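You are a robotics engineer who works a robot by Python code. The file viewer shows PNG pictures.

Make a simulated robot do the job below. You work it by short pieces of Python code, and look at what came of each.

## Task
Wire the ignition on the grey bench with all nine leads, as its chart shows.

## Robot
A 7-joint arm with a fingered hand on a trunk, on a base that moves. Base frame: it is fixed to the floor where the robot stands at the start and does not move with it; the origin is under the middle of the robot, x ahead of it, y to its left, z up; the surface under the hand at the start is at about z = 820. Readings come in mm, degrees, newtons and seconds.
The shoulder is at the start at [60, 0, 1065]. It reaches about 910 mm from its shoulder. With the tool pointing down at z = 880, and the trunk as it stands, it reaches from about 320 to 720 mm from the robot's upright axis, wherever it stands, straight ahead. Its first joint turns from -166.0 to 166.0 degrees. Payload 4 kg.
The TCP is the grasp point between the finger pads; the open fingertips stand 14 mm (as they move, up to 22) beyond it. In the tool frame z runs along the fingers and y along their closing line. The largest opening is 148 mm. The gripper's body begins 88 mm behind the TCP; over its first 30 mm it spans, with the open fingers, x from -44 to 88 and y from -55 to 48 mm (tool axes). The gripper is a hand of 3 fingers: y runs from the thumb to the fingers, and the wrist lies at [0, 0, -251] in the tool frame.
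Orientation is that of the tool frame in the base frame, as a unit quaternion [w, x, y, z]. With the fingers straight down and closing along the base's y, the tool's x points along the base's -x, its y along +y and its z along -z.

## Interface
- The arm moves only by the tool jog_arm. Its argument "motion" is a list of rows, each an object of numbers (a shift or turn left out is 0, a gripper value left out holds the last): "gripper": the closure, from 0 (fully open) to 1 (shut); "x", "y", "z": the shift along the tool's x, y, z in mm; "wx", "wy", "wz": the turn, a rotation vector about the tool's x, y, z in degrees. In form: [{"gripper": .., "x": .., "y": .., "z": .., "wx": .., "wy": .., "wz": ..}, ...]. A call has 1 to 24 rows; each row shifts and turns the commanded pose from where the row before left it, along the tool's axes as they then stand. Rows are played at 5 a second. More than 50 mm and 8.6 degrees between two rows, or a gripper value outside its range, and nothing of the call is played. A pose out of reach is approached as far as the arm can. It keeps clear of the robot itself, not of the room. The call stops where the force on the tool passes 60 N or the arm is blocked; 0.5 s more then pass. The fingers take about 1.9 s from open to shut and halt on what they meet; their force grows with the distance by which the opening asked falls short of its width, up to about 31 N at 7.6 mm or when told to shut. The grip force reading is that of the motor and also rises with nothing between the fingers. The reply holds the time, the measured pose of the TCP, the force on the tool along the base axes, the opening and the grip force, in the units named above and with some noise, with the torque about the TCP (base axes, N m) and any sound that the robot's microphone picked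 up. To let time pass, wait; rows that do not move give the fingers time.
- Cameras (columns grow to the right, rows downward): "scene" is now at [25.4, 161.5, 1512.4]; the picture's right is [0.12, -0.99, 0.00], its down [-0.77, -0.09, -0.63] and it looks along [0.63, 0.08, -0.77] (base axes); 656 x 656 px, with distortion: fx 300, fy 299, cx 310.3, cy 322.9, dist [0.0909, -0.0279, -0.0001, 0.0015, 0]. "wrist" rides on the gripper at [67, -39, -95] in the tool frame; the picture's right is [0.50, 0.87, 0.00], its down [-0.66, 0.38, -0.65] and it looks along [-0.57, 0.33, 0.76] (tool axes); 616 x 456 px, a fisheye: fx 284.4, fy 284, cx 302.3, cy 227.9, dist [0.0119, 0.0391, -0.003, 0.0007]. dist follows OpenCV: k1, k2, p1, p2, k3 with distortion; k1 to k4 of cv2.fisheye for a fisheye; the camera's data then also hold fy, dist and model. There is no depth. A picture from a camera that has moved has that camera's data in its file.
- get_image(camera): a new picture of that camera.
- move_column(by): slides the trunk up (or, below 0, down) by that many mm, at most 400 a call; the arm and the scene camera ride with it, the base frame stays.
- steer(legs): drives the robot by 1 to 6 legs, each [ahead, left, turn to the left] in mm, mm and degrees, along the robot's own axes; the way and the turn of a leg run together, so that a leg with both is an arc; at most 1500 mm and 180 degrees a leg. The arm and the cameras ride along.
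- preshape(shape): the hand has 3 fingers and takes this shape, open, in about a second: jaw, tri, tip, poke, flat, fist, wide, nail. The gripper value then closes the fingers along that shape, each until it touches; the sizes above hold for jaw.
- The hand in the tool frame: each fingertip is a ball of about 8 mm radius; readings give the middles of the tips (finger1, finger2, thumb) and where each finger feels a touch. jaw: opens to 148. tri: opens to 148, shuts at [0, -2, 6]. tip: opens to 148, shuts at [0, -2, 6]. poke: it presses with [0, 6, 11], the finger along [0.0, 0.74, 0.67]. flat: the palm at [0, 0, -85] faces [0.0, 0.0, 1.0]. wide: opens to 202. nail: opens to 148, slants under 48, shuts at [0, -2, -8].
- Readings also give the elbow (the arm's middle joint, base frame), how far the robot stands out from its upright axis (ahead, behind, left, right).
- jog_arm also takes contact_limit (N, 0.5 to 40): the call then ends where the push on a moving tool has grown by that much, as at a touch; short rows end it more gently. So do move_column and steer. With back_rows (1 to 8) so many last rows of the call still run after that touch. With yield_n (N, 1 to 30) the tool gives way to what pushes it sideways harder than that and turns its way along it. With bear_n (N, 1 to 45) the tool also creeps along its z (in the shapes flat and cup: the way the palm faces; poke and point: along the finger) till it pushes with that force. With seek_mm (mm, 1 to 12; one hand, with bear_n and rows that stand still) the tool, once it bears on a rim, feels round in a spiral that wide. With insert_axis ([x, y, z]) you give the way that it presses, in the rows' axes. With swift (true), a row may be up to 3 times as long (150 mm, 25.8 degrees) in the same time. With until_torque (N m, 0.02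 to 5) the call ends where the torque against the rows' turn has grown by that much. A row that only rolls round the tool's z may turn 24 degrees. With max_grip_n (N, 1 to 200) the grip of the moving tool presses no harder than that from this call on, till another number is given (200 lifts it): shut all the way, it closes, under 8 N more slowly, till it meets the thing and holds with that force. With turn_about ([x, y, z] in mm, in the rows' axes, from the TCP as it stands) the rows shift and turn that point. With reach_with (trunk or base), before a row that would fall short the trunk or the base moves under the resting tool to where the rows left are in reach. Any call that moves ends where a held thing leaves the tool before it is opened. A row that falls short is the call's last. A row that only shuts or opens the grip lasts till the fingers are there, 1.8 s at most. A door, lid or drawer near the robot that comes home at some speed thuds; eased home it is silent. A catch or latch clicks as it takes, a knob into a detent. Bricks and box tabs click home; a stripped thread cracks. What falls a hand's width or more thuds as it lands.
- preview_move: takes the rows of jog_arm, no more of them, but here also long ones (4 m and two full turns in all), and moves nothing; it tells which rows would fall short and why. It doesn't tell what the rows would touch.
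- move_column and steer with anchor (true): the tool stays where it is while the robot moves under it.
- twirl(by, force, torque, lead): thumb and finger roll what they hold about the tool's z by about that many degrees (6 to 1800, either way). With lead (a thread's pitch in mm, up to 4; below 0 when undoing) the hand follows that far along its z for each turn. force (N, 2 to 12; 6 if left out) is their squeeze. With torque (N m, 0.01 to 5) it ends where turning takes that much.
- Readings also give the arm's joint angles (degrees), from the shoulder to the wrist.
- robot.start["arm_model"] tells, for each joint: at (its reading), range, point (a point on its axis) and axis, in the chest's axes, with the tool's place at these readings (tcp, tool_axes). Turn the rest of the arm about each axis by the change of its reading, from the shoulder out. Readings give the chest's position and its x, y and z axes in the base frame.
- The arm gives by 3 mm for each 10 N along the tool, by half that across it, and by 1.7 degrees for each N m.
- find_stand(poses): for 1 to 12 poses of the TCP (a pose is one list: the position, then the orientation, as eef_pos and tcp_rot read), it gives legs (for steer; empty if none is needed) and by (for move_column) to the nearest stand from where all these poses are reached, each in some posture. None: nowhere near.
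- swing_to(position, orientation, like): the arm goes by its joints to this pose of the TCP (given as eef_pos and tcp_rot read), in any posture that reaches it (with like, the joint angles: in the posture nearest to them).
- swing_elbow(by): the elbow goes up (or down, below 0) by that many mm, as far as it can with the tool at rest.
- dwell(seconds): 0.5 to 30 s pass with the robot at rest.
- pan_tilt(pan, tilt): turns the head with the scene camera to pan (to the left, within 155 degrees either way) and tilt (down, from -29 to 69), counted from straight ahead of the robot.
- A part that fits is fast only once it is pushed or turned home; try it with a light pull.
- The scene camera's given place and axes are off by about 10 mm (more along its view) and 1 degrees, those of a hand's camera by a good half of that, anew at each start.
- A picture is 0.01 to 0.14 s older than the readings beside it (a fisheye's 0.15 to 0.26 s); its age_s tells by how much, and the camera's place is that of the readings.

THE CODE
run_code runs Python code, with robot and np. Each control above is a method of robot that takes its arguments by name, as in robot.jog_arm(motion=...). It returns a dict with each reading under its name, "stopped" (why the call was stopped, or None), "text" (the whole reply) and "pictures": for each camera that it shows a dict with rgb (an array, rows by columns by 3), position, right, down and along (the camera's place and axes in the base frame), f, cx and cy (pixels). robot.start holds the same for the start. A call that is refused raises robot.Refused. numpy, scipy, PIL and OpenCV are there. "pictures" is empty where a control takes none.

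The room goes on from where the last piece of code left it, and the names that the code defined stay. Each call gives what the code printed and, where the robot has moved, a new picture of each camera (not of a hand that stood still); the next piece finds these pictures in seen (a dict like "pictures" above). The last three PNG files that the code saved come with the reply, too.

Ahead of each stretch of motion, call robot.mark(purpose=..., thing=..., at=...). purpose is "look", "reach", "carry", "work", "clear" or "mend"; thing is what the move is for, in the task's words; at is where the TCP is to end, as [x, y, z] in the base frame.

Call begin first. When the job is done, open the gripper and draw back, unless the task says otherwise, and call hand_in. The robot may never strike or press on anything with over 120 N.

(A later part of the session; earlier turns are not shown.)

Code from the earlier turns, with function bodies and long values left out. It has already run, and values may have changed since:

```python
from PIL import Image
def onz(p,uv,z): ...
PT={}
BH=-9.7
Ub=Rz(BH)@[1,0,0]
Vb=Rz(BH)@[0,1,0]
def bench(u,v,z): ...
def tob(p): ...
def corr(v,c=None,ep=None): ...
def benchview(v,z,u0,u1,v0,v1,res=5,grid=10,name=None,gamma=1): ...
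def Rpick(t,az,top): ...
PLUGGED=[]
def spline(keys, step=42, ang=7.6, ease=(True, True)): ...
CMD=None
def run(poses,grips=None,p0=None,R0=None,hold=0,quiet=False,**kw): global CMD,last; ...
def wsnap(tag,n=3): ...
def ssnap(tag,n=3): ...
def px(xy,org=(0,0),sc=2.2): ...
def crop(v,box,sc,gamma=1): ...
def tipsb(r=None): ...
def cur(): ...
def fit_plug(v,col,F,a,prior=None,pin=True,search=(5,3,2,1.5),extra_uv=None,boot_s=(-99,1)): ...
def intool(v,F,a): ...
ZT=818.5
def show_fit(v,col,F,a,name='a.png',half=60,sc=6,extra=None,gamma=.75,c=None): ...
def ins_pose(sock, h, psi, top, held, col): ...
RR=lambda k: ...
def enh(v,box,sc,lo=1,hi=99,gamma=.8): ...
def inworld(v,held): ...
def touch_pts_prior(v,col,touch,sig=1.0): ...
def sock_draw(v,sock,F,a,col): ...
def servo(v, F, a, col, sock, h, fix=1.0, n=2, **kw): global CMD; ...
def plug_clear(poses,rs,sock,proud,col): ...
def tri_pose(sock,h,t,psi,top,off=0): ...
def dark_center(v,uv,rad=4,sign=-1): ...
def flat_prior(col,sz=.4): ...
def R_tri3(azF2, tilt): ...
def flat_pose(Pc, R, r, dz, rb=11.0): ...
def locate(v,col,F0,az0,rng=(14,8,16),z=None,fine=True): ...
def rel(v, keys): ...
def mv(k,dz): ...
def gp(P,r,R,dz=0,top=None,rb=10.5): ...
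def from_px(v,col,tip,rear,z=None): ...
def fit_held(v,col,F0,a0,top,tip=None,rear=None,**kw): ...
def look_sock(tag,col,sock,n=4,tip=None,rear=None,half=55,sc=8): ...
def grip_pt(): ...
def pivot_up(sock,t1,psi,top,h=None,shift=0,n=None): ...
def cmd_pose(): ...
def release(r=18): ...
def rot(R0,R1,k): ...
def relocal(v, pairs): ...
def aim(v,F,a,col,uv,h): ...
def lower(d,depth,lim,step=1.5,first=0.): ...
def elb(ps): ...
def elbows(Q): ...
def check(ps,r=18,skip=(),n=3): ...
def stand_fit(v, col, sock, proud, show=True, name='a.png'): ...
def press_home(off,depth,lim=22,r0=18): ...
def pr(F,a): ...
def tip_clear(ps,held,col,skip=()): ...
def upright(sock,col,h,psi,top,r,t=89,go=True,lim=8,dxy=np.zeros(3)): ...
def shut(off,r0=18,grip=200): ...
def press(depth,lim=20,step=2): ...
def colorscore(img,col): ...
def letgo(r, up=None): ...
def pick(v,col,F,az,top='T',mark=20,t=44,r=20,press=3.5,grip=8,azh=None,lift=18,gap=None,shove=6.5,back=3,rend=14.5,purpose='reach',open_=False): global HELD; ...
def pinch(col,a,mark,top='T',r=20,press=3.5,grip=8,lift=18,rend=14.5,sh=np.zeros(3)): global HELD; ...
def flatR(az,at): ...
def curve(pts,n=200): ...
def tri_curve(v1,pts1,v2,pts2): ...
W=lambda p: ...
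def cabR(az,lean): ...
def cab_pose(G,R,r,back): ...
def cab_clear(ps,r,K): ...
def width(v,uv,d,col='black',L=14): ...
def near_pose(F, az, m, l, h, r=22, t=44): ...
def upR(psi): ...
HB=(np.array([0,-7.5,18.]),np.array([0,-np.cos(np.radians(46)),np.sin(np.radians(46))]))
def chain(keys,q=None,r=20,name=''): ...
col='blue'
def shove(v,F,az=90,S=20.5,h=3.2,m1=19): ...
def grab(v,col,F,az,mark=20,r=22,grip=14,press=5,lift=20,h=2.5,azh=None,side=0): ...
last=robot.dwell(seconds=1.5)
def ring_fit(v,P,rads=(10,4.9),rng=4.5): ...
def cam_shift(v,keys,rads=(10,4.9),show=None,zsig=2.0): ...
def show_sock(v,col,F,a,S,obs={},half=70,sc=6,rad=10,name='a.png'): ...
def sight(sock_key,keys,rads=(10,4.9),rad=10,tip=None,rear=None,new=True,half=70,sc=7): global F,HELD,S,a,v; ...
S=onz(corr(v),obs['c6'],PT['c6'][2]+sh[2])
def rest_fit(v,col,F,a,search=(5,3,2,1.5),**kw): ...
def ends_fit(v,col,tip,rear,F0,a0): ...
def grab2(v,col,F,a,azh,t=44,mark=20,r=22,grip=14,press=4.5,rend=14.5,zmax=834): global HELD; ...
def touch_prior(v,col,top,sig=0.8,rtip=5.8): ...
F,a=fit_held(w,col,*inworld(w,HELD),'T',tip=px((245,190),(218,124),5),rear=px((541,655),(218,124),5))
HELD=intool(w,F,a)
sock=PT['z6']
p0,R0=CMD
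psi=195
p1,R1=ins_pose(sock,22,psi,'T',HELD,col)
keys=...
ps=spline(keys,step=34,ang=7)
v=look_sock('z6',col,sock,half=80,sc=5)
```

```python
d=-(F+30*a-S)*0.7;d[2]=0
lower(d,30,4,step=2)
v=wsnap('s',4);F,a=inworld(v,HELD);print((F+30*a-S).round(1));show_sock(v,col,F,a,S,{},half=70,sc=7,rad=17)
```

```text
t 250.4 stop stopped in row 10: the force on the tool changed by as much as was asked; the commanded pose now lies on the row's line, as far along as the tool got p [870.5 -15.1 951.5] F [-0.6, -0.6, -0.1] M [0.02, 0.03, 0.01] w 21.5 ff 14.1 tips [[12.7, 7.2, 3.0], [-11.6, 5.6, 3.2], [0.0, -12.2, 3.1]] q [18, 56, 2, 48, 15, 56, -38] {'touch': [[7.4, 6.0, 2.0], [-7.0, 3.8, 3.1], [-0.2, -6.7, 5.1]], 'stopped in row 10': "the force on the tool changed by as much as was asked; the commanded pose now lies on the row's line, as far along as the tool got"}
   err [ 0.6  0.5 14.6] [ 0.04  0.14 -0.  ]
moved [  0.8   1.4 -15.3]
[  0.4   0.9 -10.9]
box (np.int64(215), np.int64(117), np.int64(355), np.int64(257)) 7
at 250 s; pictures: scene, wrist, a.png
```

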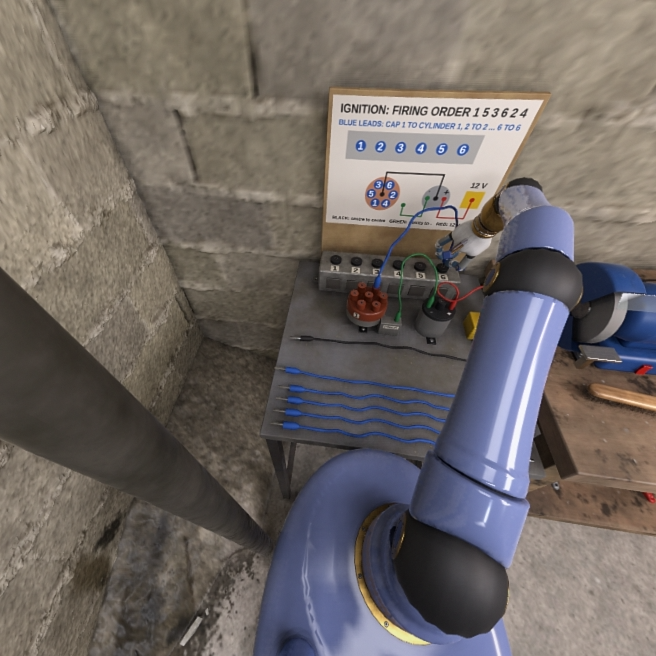

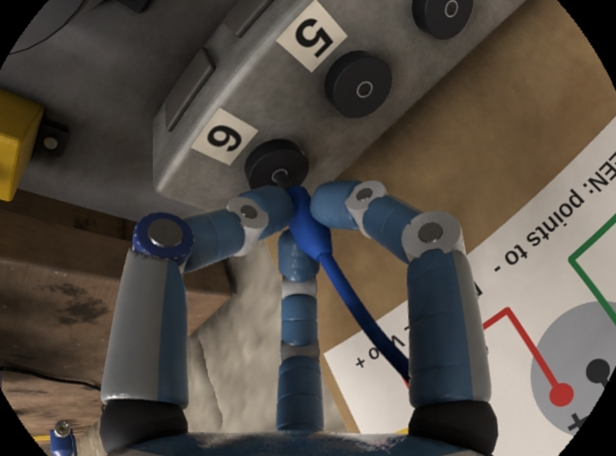

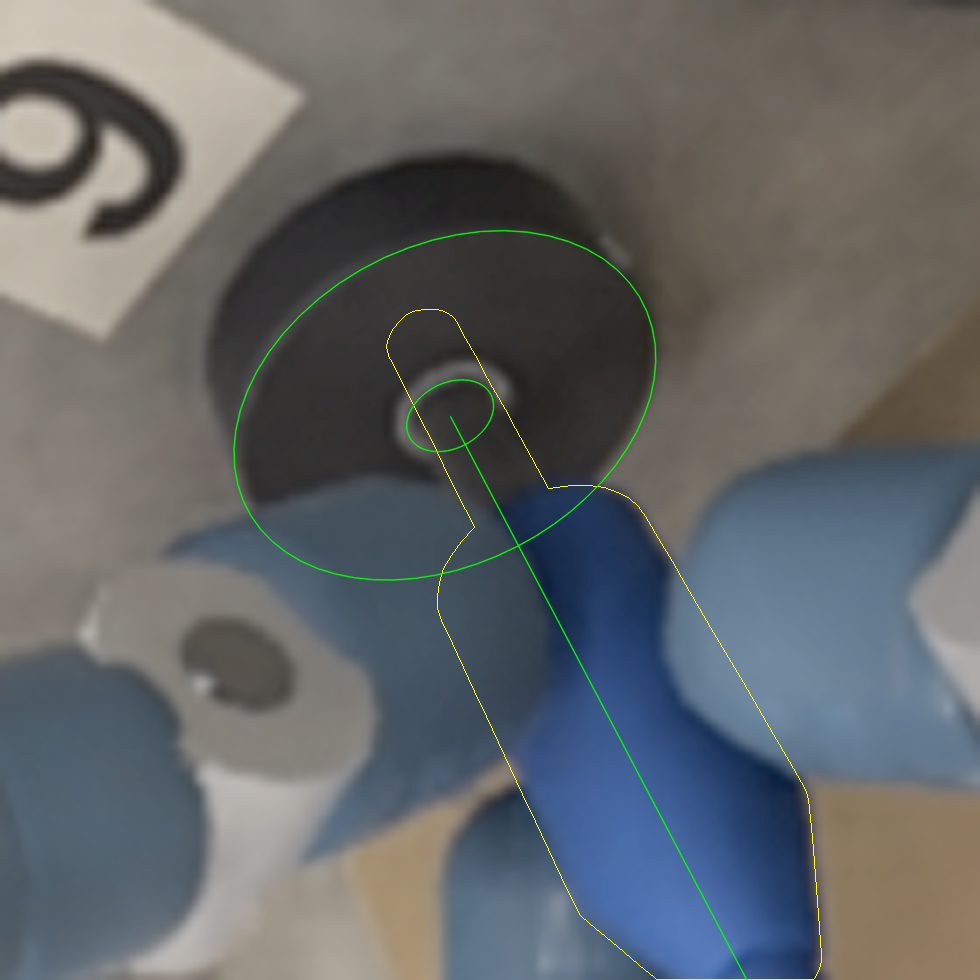

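```python
p1,R0=cmd_pose();pa=cur()[0]
run([(p1-[0,0,2.5*(i+1)],R0) for i in range(11)],[1]*11,p1,R0,contact_limit=20,max_grip_n=24);print('HEARD',last.get('heard'),'moved',(cur()[0]-pa).round(1))
v=wsnap('s',3);Image.fromarray(crop(v,(230,130,370,290),5,.65)).save('a.png')
```

```text
t 252.9 stop None p [869.8 -15.  931.1] F [-2.3, 1.1, 14.1] M [-0.01, -0.04, 0.01] w 22.6 ff 24.3 tips [[12.3, 7.4, 1.7], [-11.6, 5.6, 3.2], [-0.3, -10.3, 1.5]] q [19, 57, 3, 50, 15, 52, -40] {'touch': [[6.8, 5.4, 1.7], [-8.3, 4.3, 2.8], [0.2, -5.9, 3.6]], 'heard': 'snap'}
   err [-1.5 -0.1  5.9] [-0.23 -0.42 -0.1 ]
HEARD snap moved [ -0.2   0.2 -20.7]
at 253 s; pictures: scene, wrist, a.png
```

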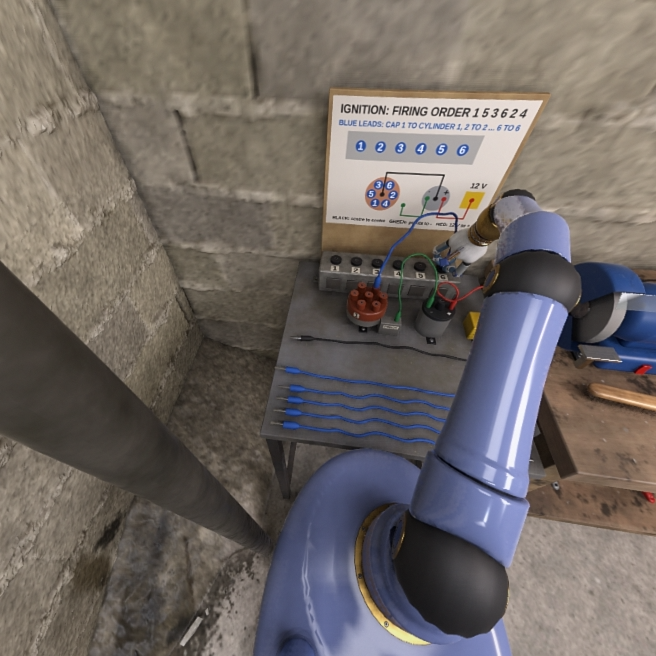

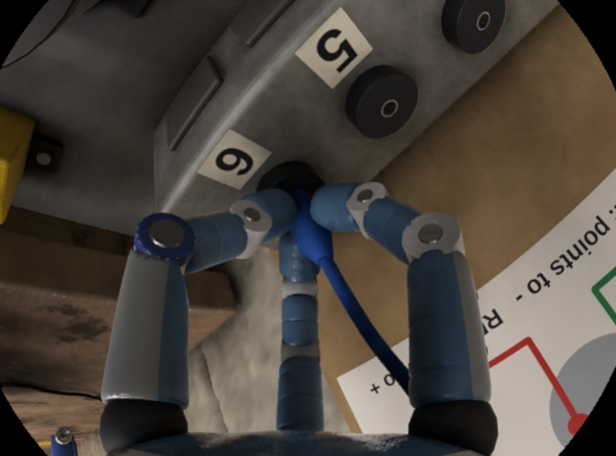

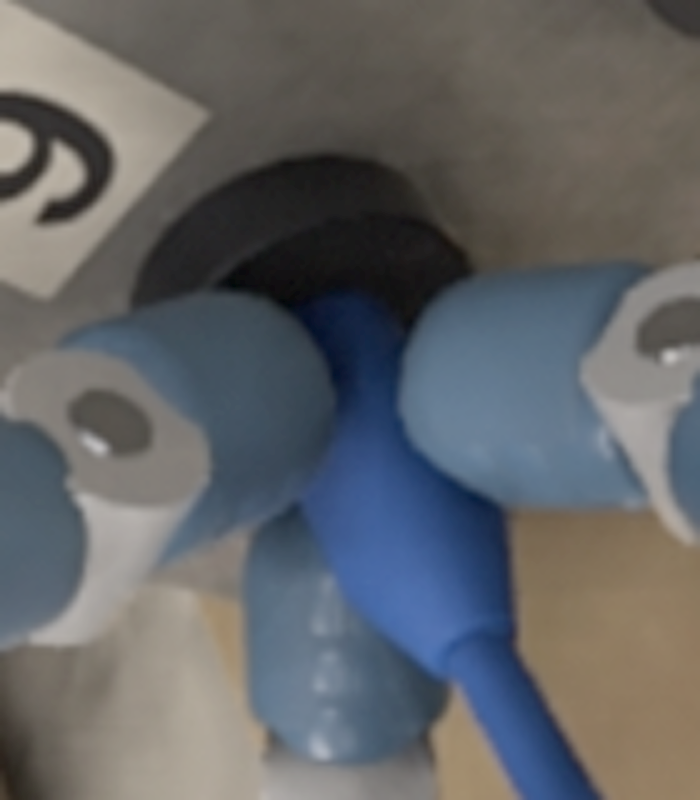

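```python
PLUGGED.append('z6')
s=ssnap('s',4);Image.fromarray(benchview(s,ZT+8,0,290,130,320,res=3.5,grid=10,gamma=.7)).save('b.png')
R_=[locate(s,'blue',bench(u,vv,ZT+8),90,rng=(14,8,12)) for u,vv in ((155,262),(111,244))]
```

```text
locate blue score 0.8 (50, 0.26) F [159.9 263.3 826.5] az 86.0 pitch -0.2
locate blue score 0.82 (47, 0.38) F [110.1 245.2 826.5] az 90.5 pitch -0.1
at 253 s; pictures: b.png
```

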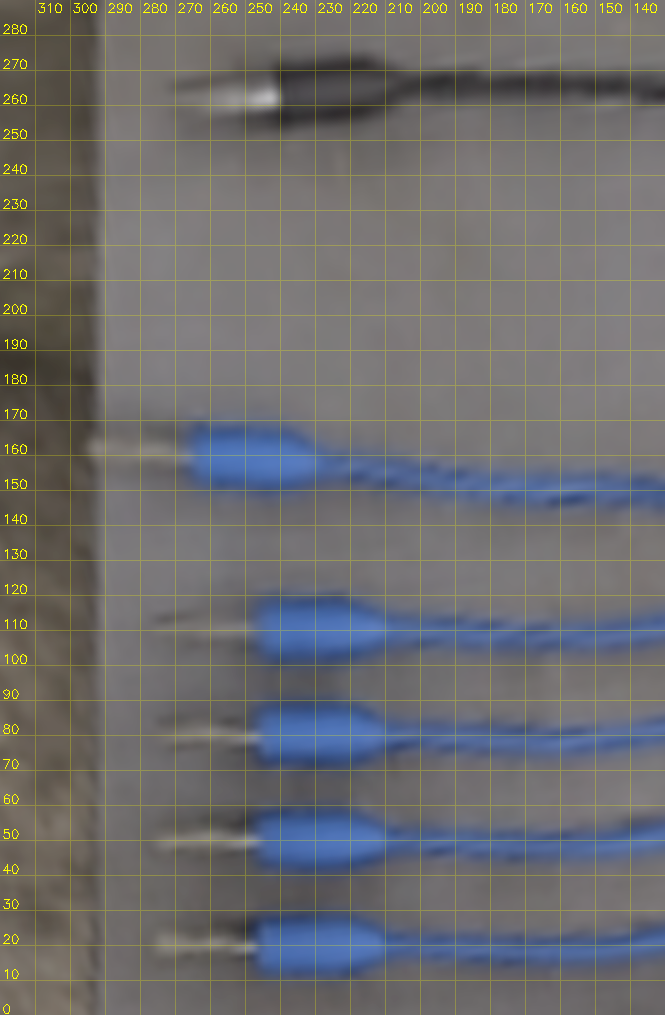

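```python
F,a,az=R_[0];r=22
robot.mark(purpose='clear',thing='blue lead at cylinder 6',at=list(cur()[0]+[0,0,60]-25*Ub))
p0,R0=letgo(22)
Rg=Rpick(44,BH+az,'T');C=F-20*a
keys=[(p0,R0),(p0+[0,0,22]-3*Ub,R0),(p0+[0,0,50]-18*Ub-5*Vb,R0),(bench(420,-165,1040),R0),(bench(290,-100,1030),rot(R0,Rg,.3)),(bench(190,100,950),rot(R0,Rg,.7)),(gp(C,r,Rg,45,'T')-12*Vb,Rg),(gp(C,r,Rg,12,'T'),Rg)]
ps=spline(keys,step=44,ang=8);check(ps,22)
robot.mark(purpose='reach',thing='blue lead for cap 3, left plug',at=list(ps[-1][0]))
run(ps,None,p0,R0,hold=2)
v=wsnap('s',3);F,a,az=locate(v,col,F,az,rng=(6,6,8));show_fit(v,col,F,a,half=90,sc=4,gamma=.6);print(tipsb())
```

```text
n 21 q end [  3.  33.  14. 131.  82.  35.  27.   0.] qmin [  3.  15.  -2.  50.  15.  35. -44.] qmax [ 25.  55.  14. 131.  82.  63.  38.   0.] pole min 327.0 end 352.0 elbow [ 421.  219. 1329.]
[('plz6', (3.0, 0, 16)), ('table', (14.5, 20, 8)), ('well6', (15.9, 0, 0))]
t 258.5 stop None p [590.  425.5 856.6] F [-0.3, -0.3, 0.1] M [-0.01, 0.01, 0.0] w 27.8 ff 0.0 tips [[18.6, 11.0, 5.1], [-19.0, 10.7, 5.3], [-0.4, -21.8, 6.4]] q [2, 32, 14, 131, 81, 36, 28] {'mean force': [0.21, -0.01, -0.68]}
   err [-3.6 -1.8  3.6] [0.19 0.54 0.33]
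locate blue score 0.98 (73, 0.34) F [158.9 266.9 826.5] az 83.0 pitch 4.3
box (np.int64(226), np.int64(98), np.int64(406), np.int64(278)) sc 4
[array([173.7, 239.1, 845.1]), array([136.2, 241.9, 845.5]), array([156.5, 264.8, 867.2])]
at 259 s; pictures: scene, wrist, a.png
```

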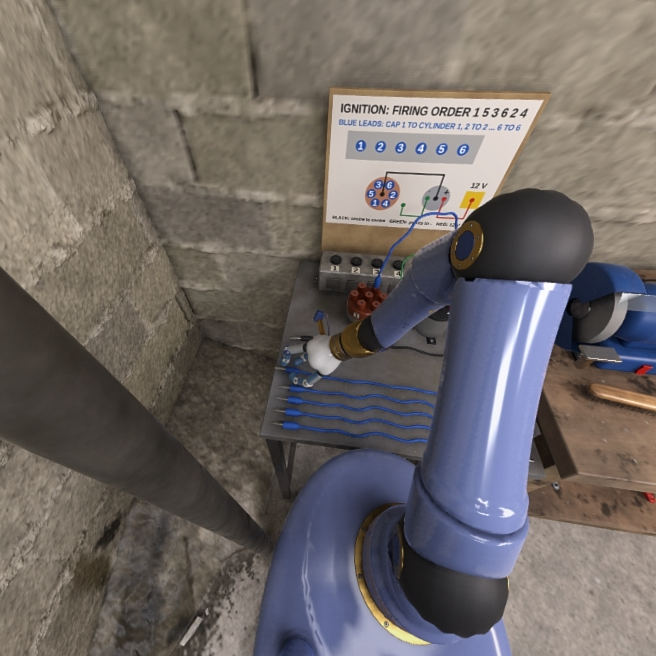

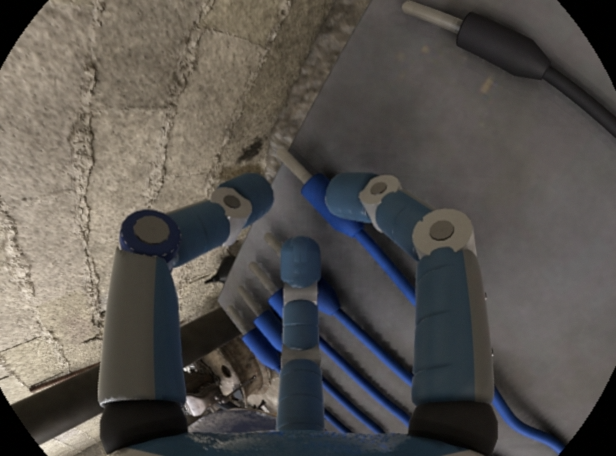

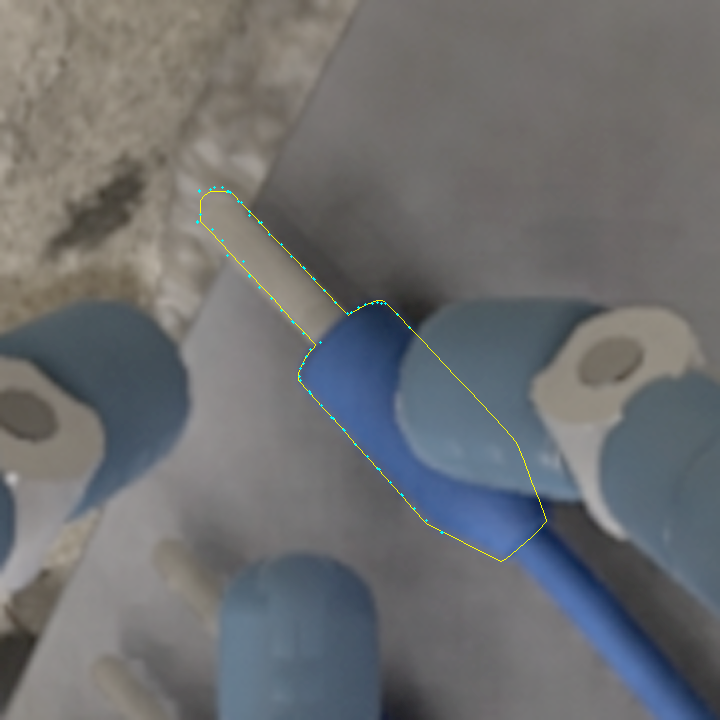

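```python
def flat_fit(v,col,F,a):
    F,a,info=fit_plug(v,col,F,a*[1,1,0],lambda F,a:np.array([a[2]/0.004,(F[2]-ZT-8)/.2]),search=(3,2,1.5));az=(np.degrees(np.arctan2(a[1],a[0]))-BH+180)%360-180;print(info,tob(F).round(1),round(az,1));return F,a,az
F,a,az=flat_fit(v,col,F,a)
w=grab2(v,col,F,a,az,mark=21,grip=13,press=4.5,zmax=831.8)
def liftoff(grip=13,d=np.zeros(3)):
    p0,R0=CMD
    run([(p0+[0,0,2],R0),(p0+[0,0,8],R0),(p0+[0,0,18]+.35*d,R0),(p0+[0,0,30]+d,R0)],[1]*4,hold=1,max_grip_n=grip)
    w=wsnap('held',3);show_fit(w,col,*inworld(w,HELD),half=80,sc=5,gamma=.6,c=np.array([290,201]));return w
if w['tag']=='held':
    robot.mark(purpose='carry',thing='blue lead to cap tower 3',at=list(ins_pose(PT['c3'],8,95,'T',HB,col)[0]))
    w=liftoff(13,8*Ub-4*Vb)
```

```text
(77, 0.29) [158.8 266.4 826.5] 86.6
touch True [-0.1, -0.6, 2.3] [[14.8, 13.9, 14.6], [-41.0, 22.7, -8.8], None] [array([177.7, 246.6, 828.6]), array([141. , 248.1, 827.4]), array([159.9, 270.3, 849.6])]
shut [-0.4, -0.5, 0.1] 12.5 [[6.9, 4.5, 3.2], [-7.4, 4.0, 3.3], [-0.5, -7.1, 7.6]] [array([170.9, 249.2, 829.6]), array([144.8, 250.6, 827.8]), array([158. , 259.9, 841.2])]
box (np.int64(212), np.int64(121), np.int64(372), np.int64(281)) sc 5
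t 263.3 stop None p [599.7 425.2 865.2] F [0.8, 0.4, -0.2] M [-0.02, 0.01, 0.02] w 21.0 ff 12.7 tips [[13.3, 4.9, 2.4], [-12.9, 5.4, 3.8], [-0.3, -11.1, 1.1]] q [2, 31, 14, 129, 77, 37, 32] {'touch': [[7.0, 5.4, 2.9], [-7.3, 5.2, 3.0], [0.1, -7.5, 6.7]]}
   err [-1.5 -0.  -0.3] [-0.01 -0.1   0.19]
box (np.int64(210), np.int64(121), np.int64(370), np.int64(281)) sc 5
at 263 s; pictures: scene, wrist, a.png
```

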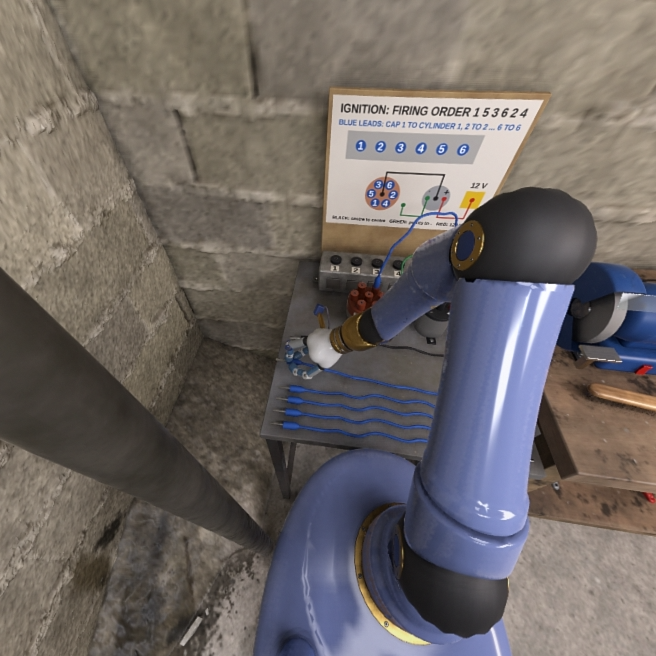

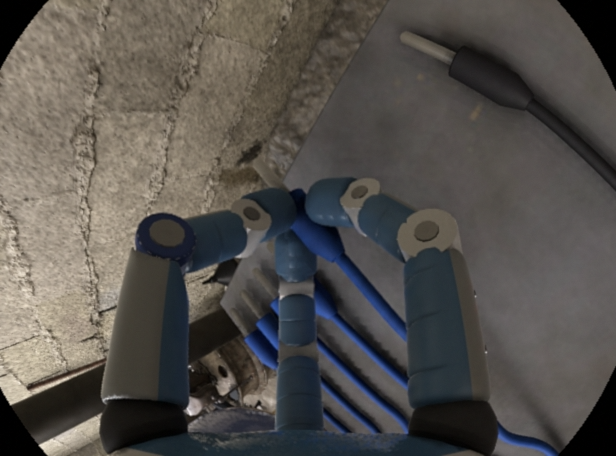

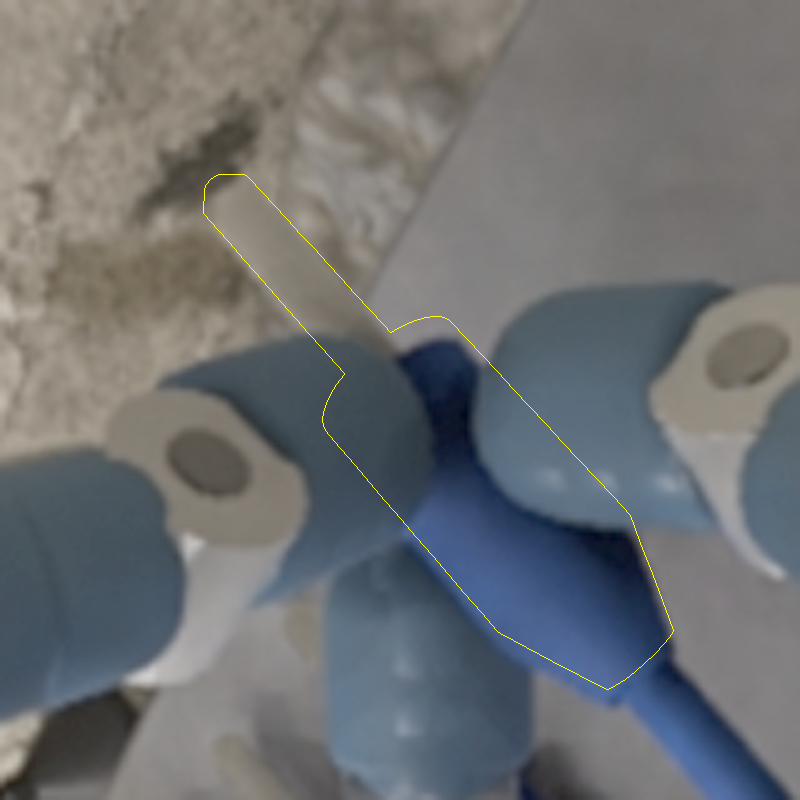

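```python
F,a=fit_held(w,col,*inworld(w,HELD),'T',tip=px((228,195),(210,121),5),rear=px((645,678),(210,121),5));HELD=intool(w,F,a);show_fit(w,col,F,a,half=80,sc=5,gamma=.6,name='b.png')
sock=PT['c3'];psi=92
p0,R0=CMD;p1,R1=ins_pose(sock,10,psi,'T',HELD,col)
keys=[(p0,R0),(bench(215,225,925),rot(R0,R1,.25)),(bench(300,165,982),rot(R0,R1,.7)),(p1+[0,0,10]-15*Ub+12*Vb,R1),(p1,R1)]
ps=spline(keys,step=30,ang=7.4);check(ps,15);print(tip_clear(ps,HELD,col))
run(ps,None,p0,R0,hold=2)
v=look_sock('c3',col,sock,half=70,sc=6)
```

```text
(57, 0.41) F_tool [-0.1 -6.7 16. ] t 44.1 skew -1.0 marks [17.6, 17.4, 7.2] dist [13.8, 12.5, 13.8]
box (np.int64(214), np.int64(125), np.int64(374), np.int64(285)) sc 5
n 14 q end [-33.  63. -25.  43. -22.  92. 108.   0.] qmin [-38.  22. -25.  43. -22.  36.  41.] qmax [ -1.  63.  12. 127.  70.  92. 114.   0.] pole min 236.0 end 283.0 elbow [ 507.  367. 1189.]
[('plc6', (28.0, 13, 16)), ('twc3', (33.1, 13, 0)), ('twc5', (39.6, 13, 0))]
[(10.0, 'twc3', 13), (19.7, 'twc5', 11), (29.7, 'twc6', 13)]
t 267.0 stop None p [799.3 239.2 980.2] F [0.5, -0.2, 0.2] M [-0.02, -0.04, -0.01] w 19.8 ff 12.7 tips [[12.4, 6.1, 4.7], [-11.7, 5.7, 3.3], [0.5, -8.8, 1.7]] q [-34, 63, -26, 43, -21, 92, 108] {'mean force': [0.23, -0.07, -0.65], 'touch': [[8.2, 5.6, 4.0], [-6.2, 6.0, 3.2], [-0.2, -5.2, 7.0]]}
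   err [-0.1 -0.2 -0.5] [ 0.19 -0.19  0.08]
box (np.int64(197), np.int64(104), np.int64(337), np.int64(244)) sc 6
at 267 s; pictures: scene, wrist, b.png, a.png
```

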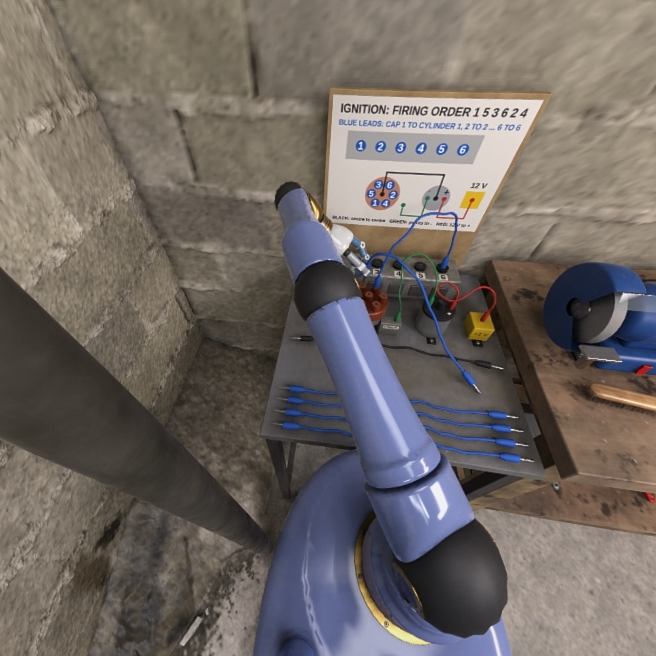

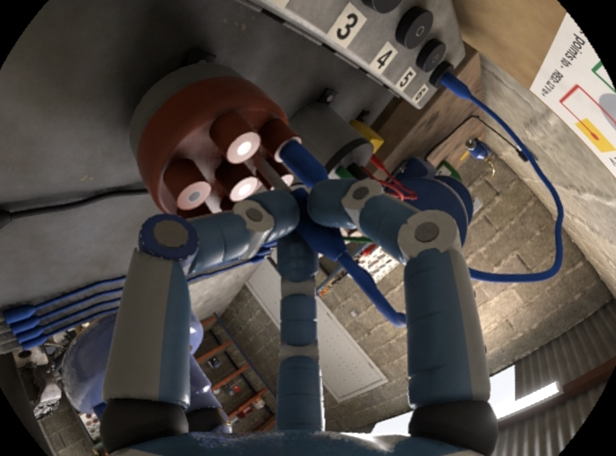

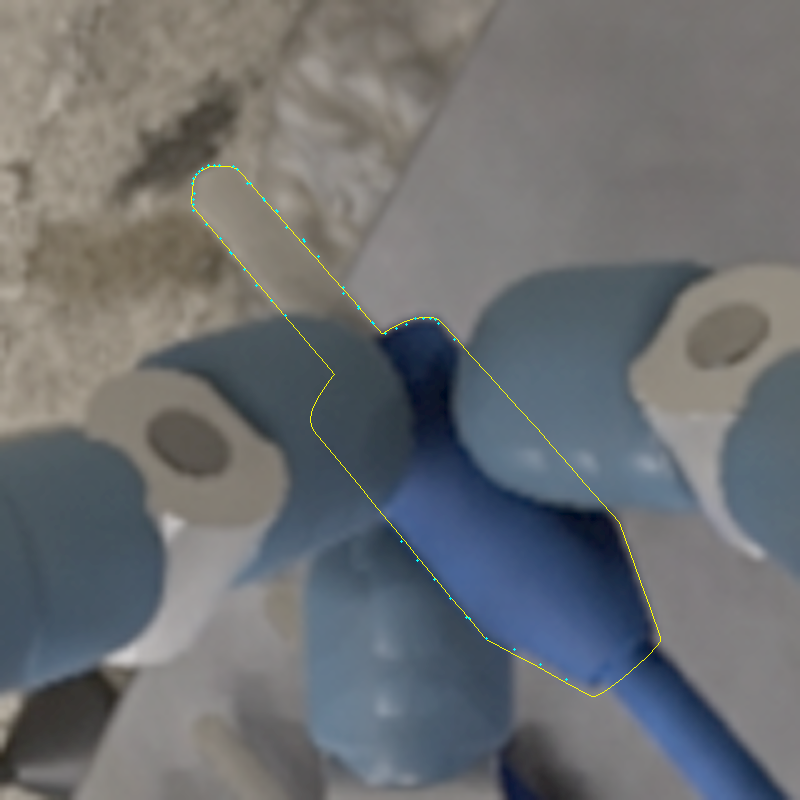

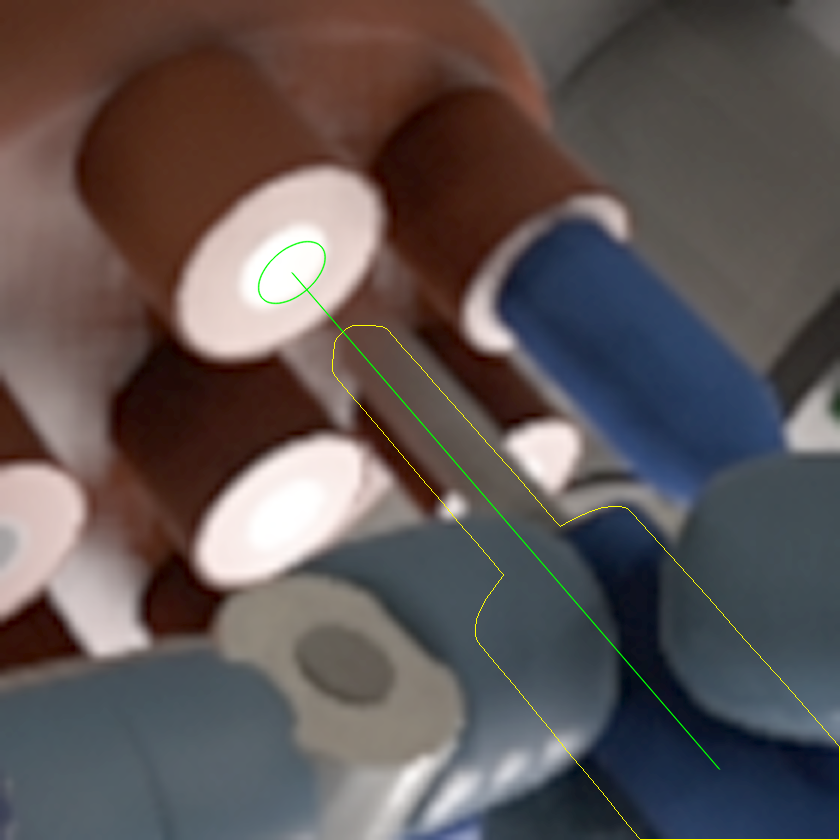

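```python
sight('c3',['c3','c5','c0'],new=False,rear=(343,258))
robot.mark(purpose='work',thing='blue lead into cap tower 3',at=list(v['tcp']-[0,0,22]))
servo(v,F,a,col,S,3.5,fix=.6,hold=2)
sight('c3',['c3','c5','c0'])
```

```text
c3 [0.9 1.5] 18.9 | c5 [0.6 0.4] 12.9 | c0 [1.6 1.6] 14.8 | 
shift [-0.6 -0.2 -1.4] res [ 0.3  0.2 -0.5 -0.6  0.1  0.3]
(39, 0.58) F_tool [ 3.1 -3.1 18.3] t 40.0 skew -10.6 marks [13.8, 18.8, 6.7] dist [12.9, 12.9, 16.5]
tip-S [ 8.3 -3.2 12.4] [ 0.18  0.05 -0.98]
box (np.int64(201), np.int64(101), np.int64(341), np.int64(241)) 7
t 268.7 stop None p [796.7 242.6 970.3] F [0.0, 0.1, -0.9] M [0.03, -0.04, 0.0] w 20.1 ff 13.0 tips [[14.0, 5.7, 2.4], [-11.7, 5.7, 3.3], [0.0, -10.8, 1.6]] q [-31, 70, -25, 30, -21, 102, 102] {'mean force': [-0.02, 0.27, 0.02], 'touch': [[7.9, 5.5, 4.0], [-7.2, 6.4, 3.6], [0.8, -6.2, 8.8]]}
   err [ 0.9 -1.3 -1.2] [ 0.09  0.04 -0.45]
c3 [4.2 4. ] 18.9 | c5 [3.9 2.1] 17.5 | c0 [0.  3.9] 10.7 | 
shift [ 0.5  0.5 -2.4] res [ 0.   1.3 -0.9 -0.   2.5 -4.6]
(40, 0.52) F_tool [ 3.7 -2.6 17.1] t 40.9 skew -8.5 marks [14.2, 17.4, 4.4] dist [13.8, 13.9, 17.4]
tip-S [-1.5 -1.9  4.3] [ 0.03  0.01 -1.  ]
box (np.int64(210), np.int64(100), np.int64(350), np.int64(240)) 7
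at 269 s; pictures: scene, wrist, a.png
```

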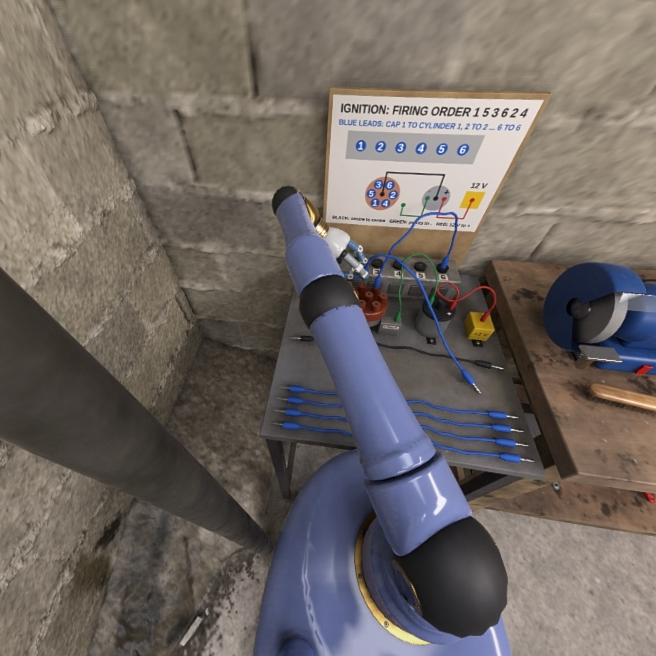

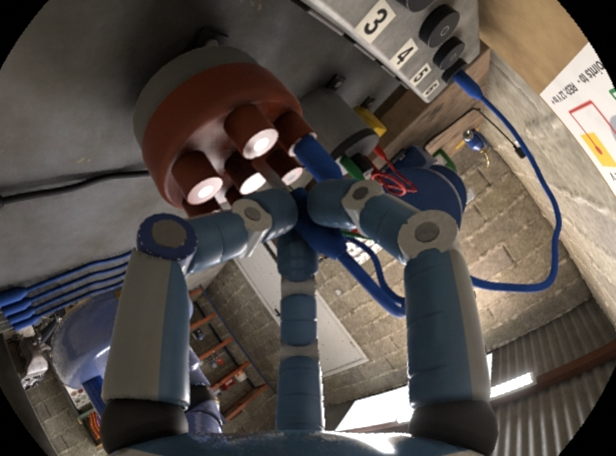

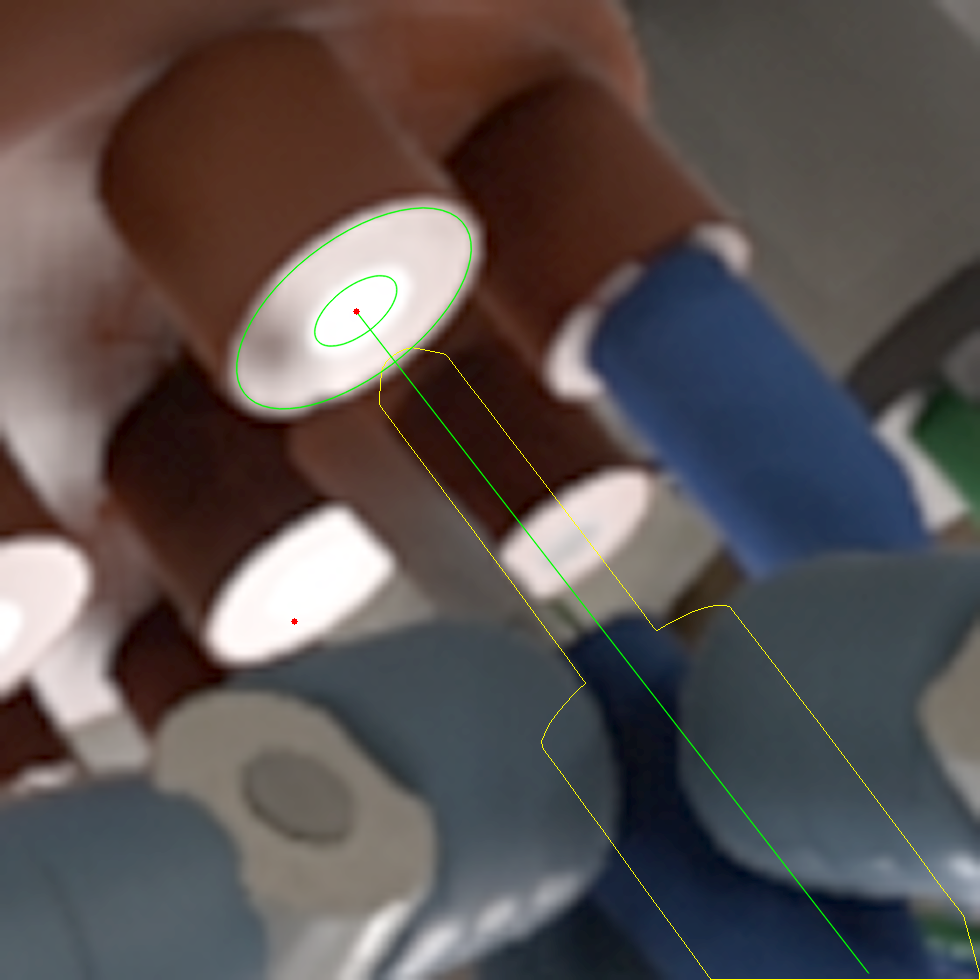

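```python
HELD=(np.array([-0.1,-6.7,16.]),np.array([0.017,-np.cos(np.radians(44)),np.sin(np.radians(44))]))
Image.fromarray(crop(v,(235,135,365,285),6,.45)).save('b.png')
F,a=inworld(v,HELD);show_fit(v,col,F,a,half=80,sc=6,gamma=.45,c=np.array([295,205]))
```

```text
box (np.int64(215), np.int64(125), np.int64(375), np.int64(285)) sc 6
at 269 s; pictures: b.png, a.png
```

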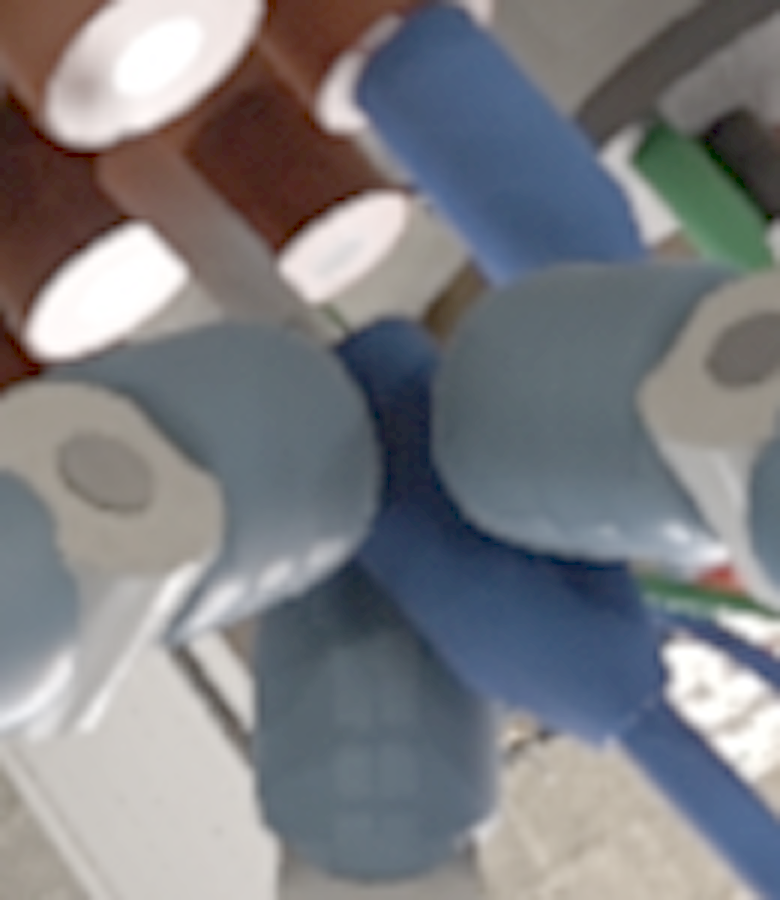

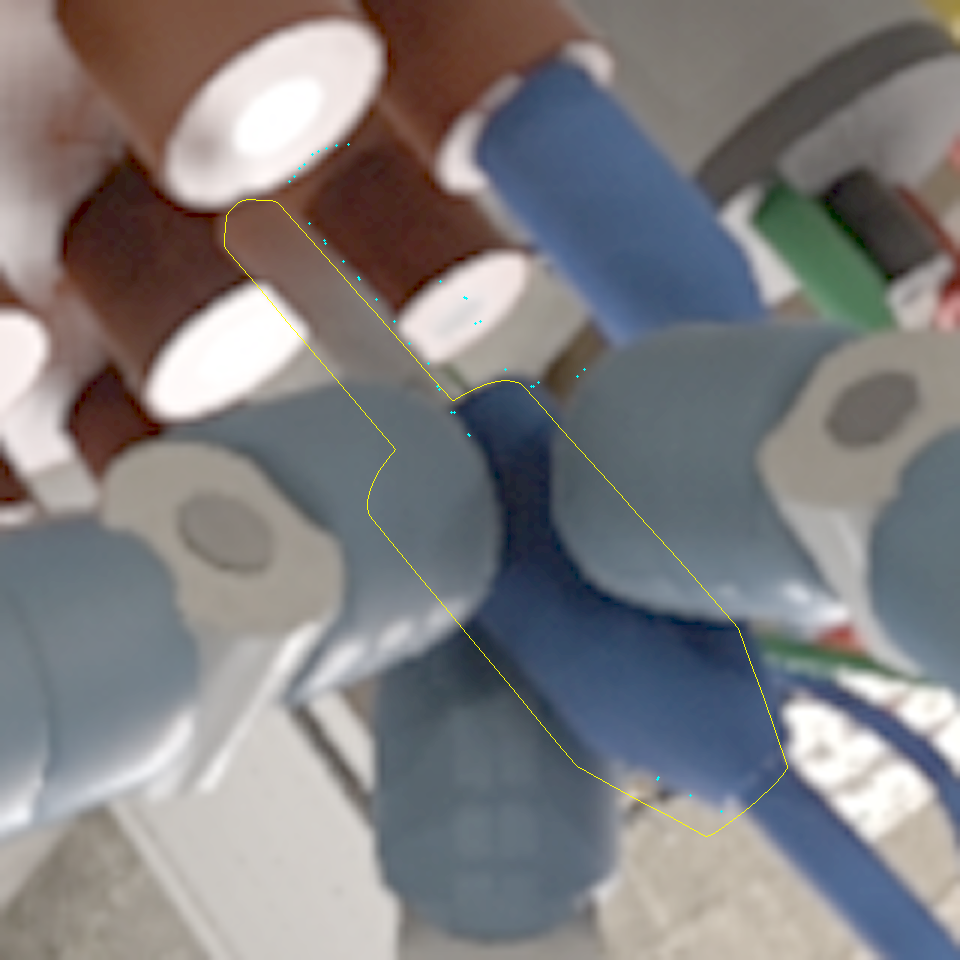

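```python
sight('c3',['c3','c5'],new=False,tip=px((243,217),(215,125),6),rear=px((752,775),(215,125),6),half=100,sc=5)
```

```text
c3 [4.2 4. ] 18.9 | c5 [3.9 2.1] 17.5 | 
shift [ 0.9  0.4 -2.3] res [ 0.5  0.7 -0.6 -0.5]
(64, 0.53) F_tool [ 0.6 -6.1 16.5] t 41.7 skew -0.9 marks [18.0, 17.7, 6.4] dist [13.9, 12.2, 14.3]
tip-S [-8.4  1.4  2.5] [-0.1   0.02 -0.99]
box (np.int64(175), np.int64(71), np.int64(375), np.int64(271)) 5
at 269 s; pictures: a.png
```

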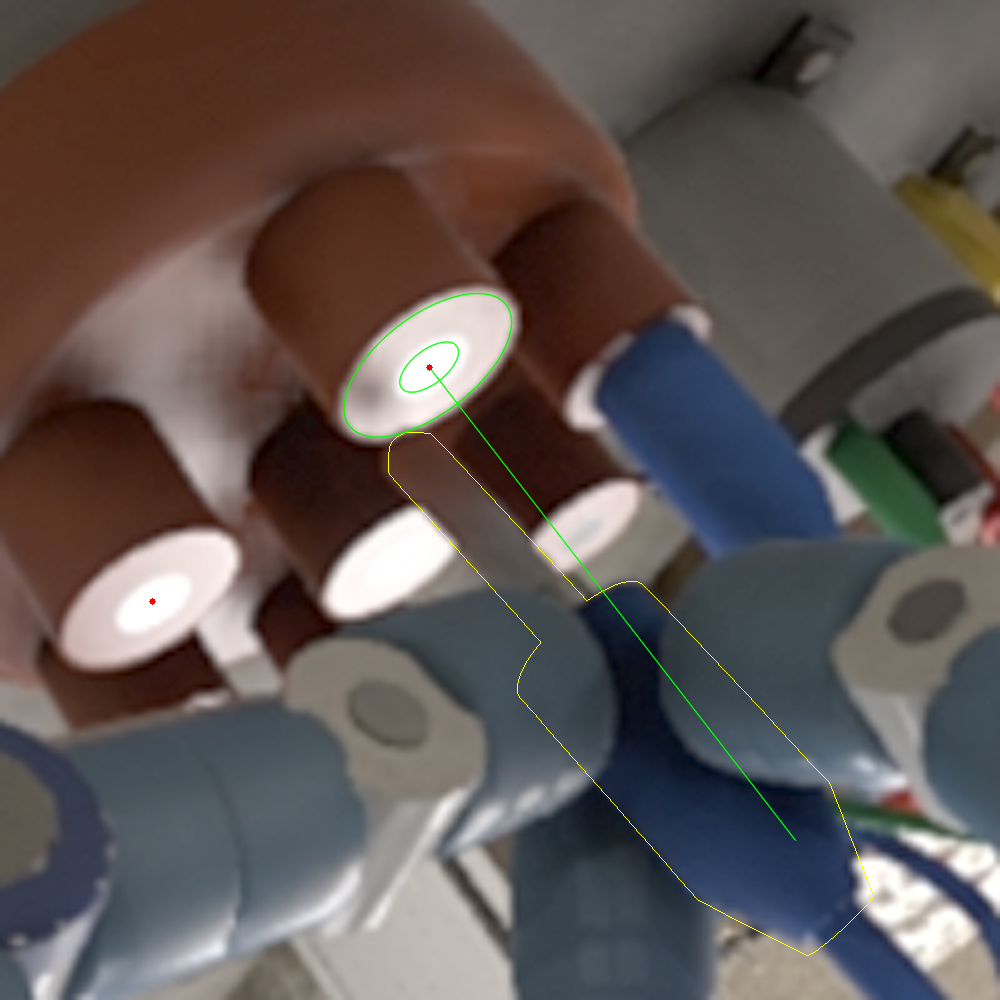

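```python
servo(v,F,a,col,S,3.5,fix=.8,hold=2)
def sight0(sock_key,keys,rads=(10,4.9),rad=10,half=70,sc=7):
    global v,F,a,S
    v=wsnap('s',4);sh,obs=cam_shift(v,keys,rads);F,a=inworld(v,HELD)
    S=onz(corr(v),obs[sock_key],PT[sock_key][2]+sh[2]);print('tip-S',(F+30*a-S).round(1),a.round(2));show_sock(v,col,F,a,S,obs,half=half,sc=sc,rad=rad)
sight0('c3',['c3','c5'])
```

```text
t 269.7 stop None p [800.3 242.3 971.5] F [-0.5, 0.1, -0.3] M [0.03, -0.06, 0.0] w 19.8 ff 13.3 tips [[12.9, 6.1, 4.3], [-11.7, 5.7, 3.3], [0.0, -10.8, 1.6]] q [-33, 67, -26, 37, -22, 96, 107] {'mean force': [0.13, -0.17, -0.55], 'touch': [[8.7, 5.1, 4.0], [-7.5, 6.0, 2.9], [-0.5, -6.6, 8.3]]}
   err [-1.1  0.5  0.1] [-0.31 -0.04  0.25]
c3 [2.7 3.4] 17.6 | c5 [2.6 1.6] 16.8 | 
shift [-0.   0.3 -2.1] res [ 0.7  0.4 -0.7 -0.3]
tip-S [0.  0.3 3.4] [-0.02 -0.   -1.  ]
box (np.int64(201), np.int64(107), np.int64(341), np.int64(247)) 7
at 270 s; pictures: scene, wrist, a.png
```

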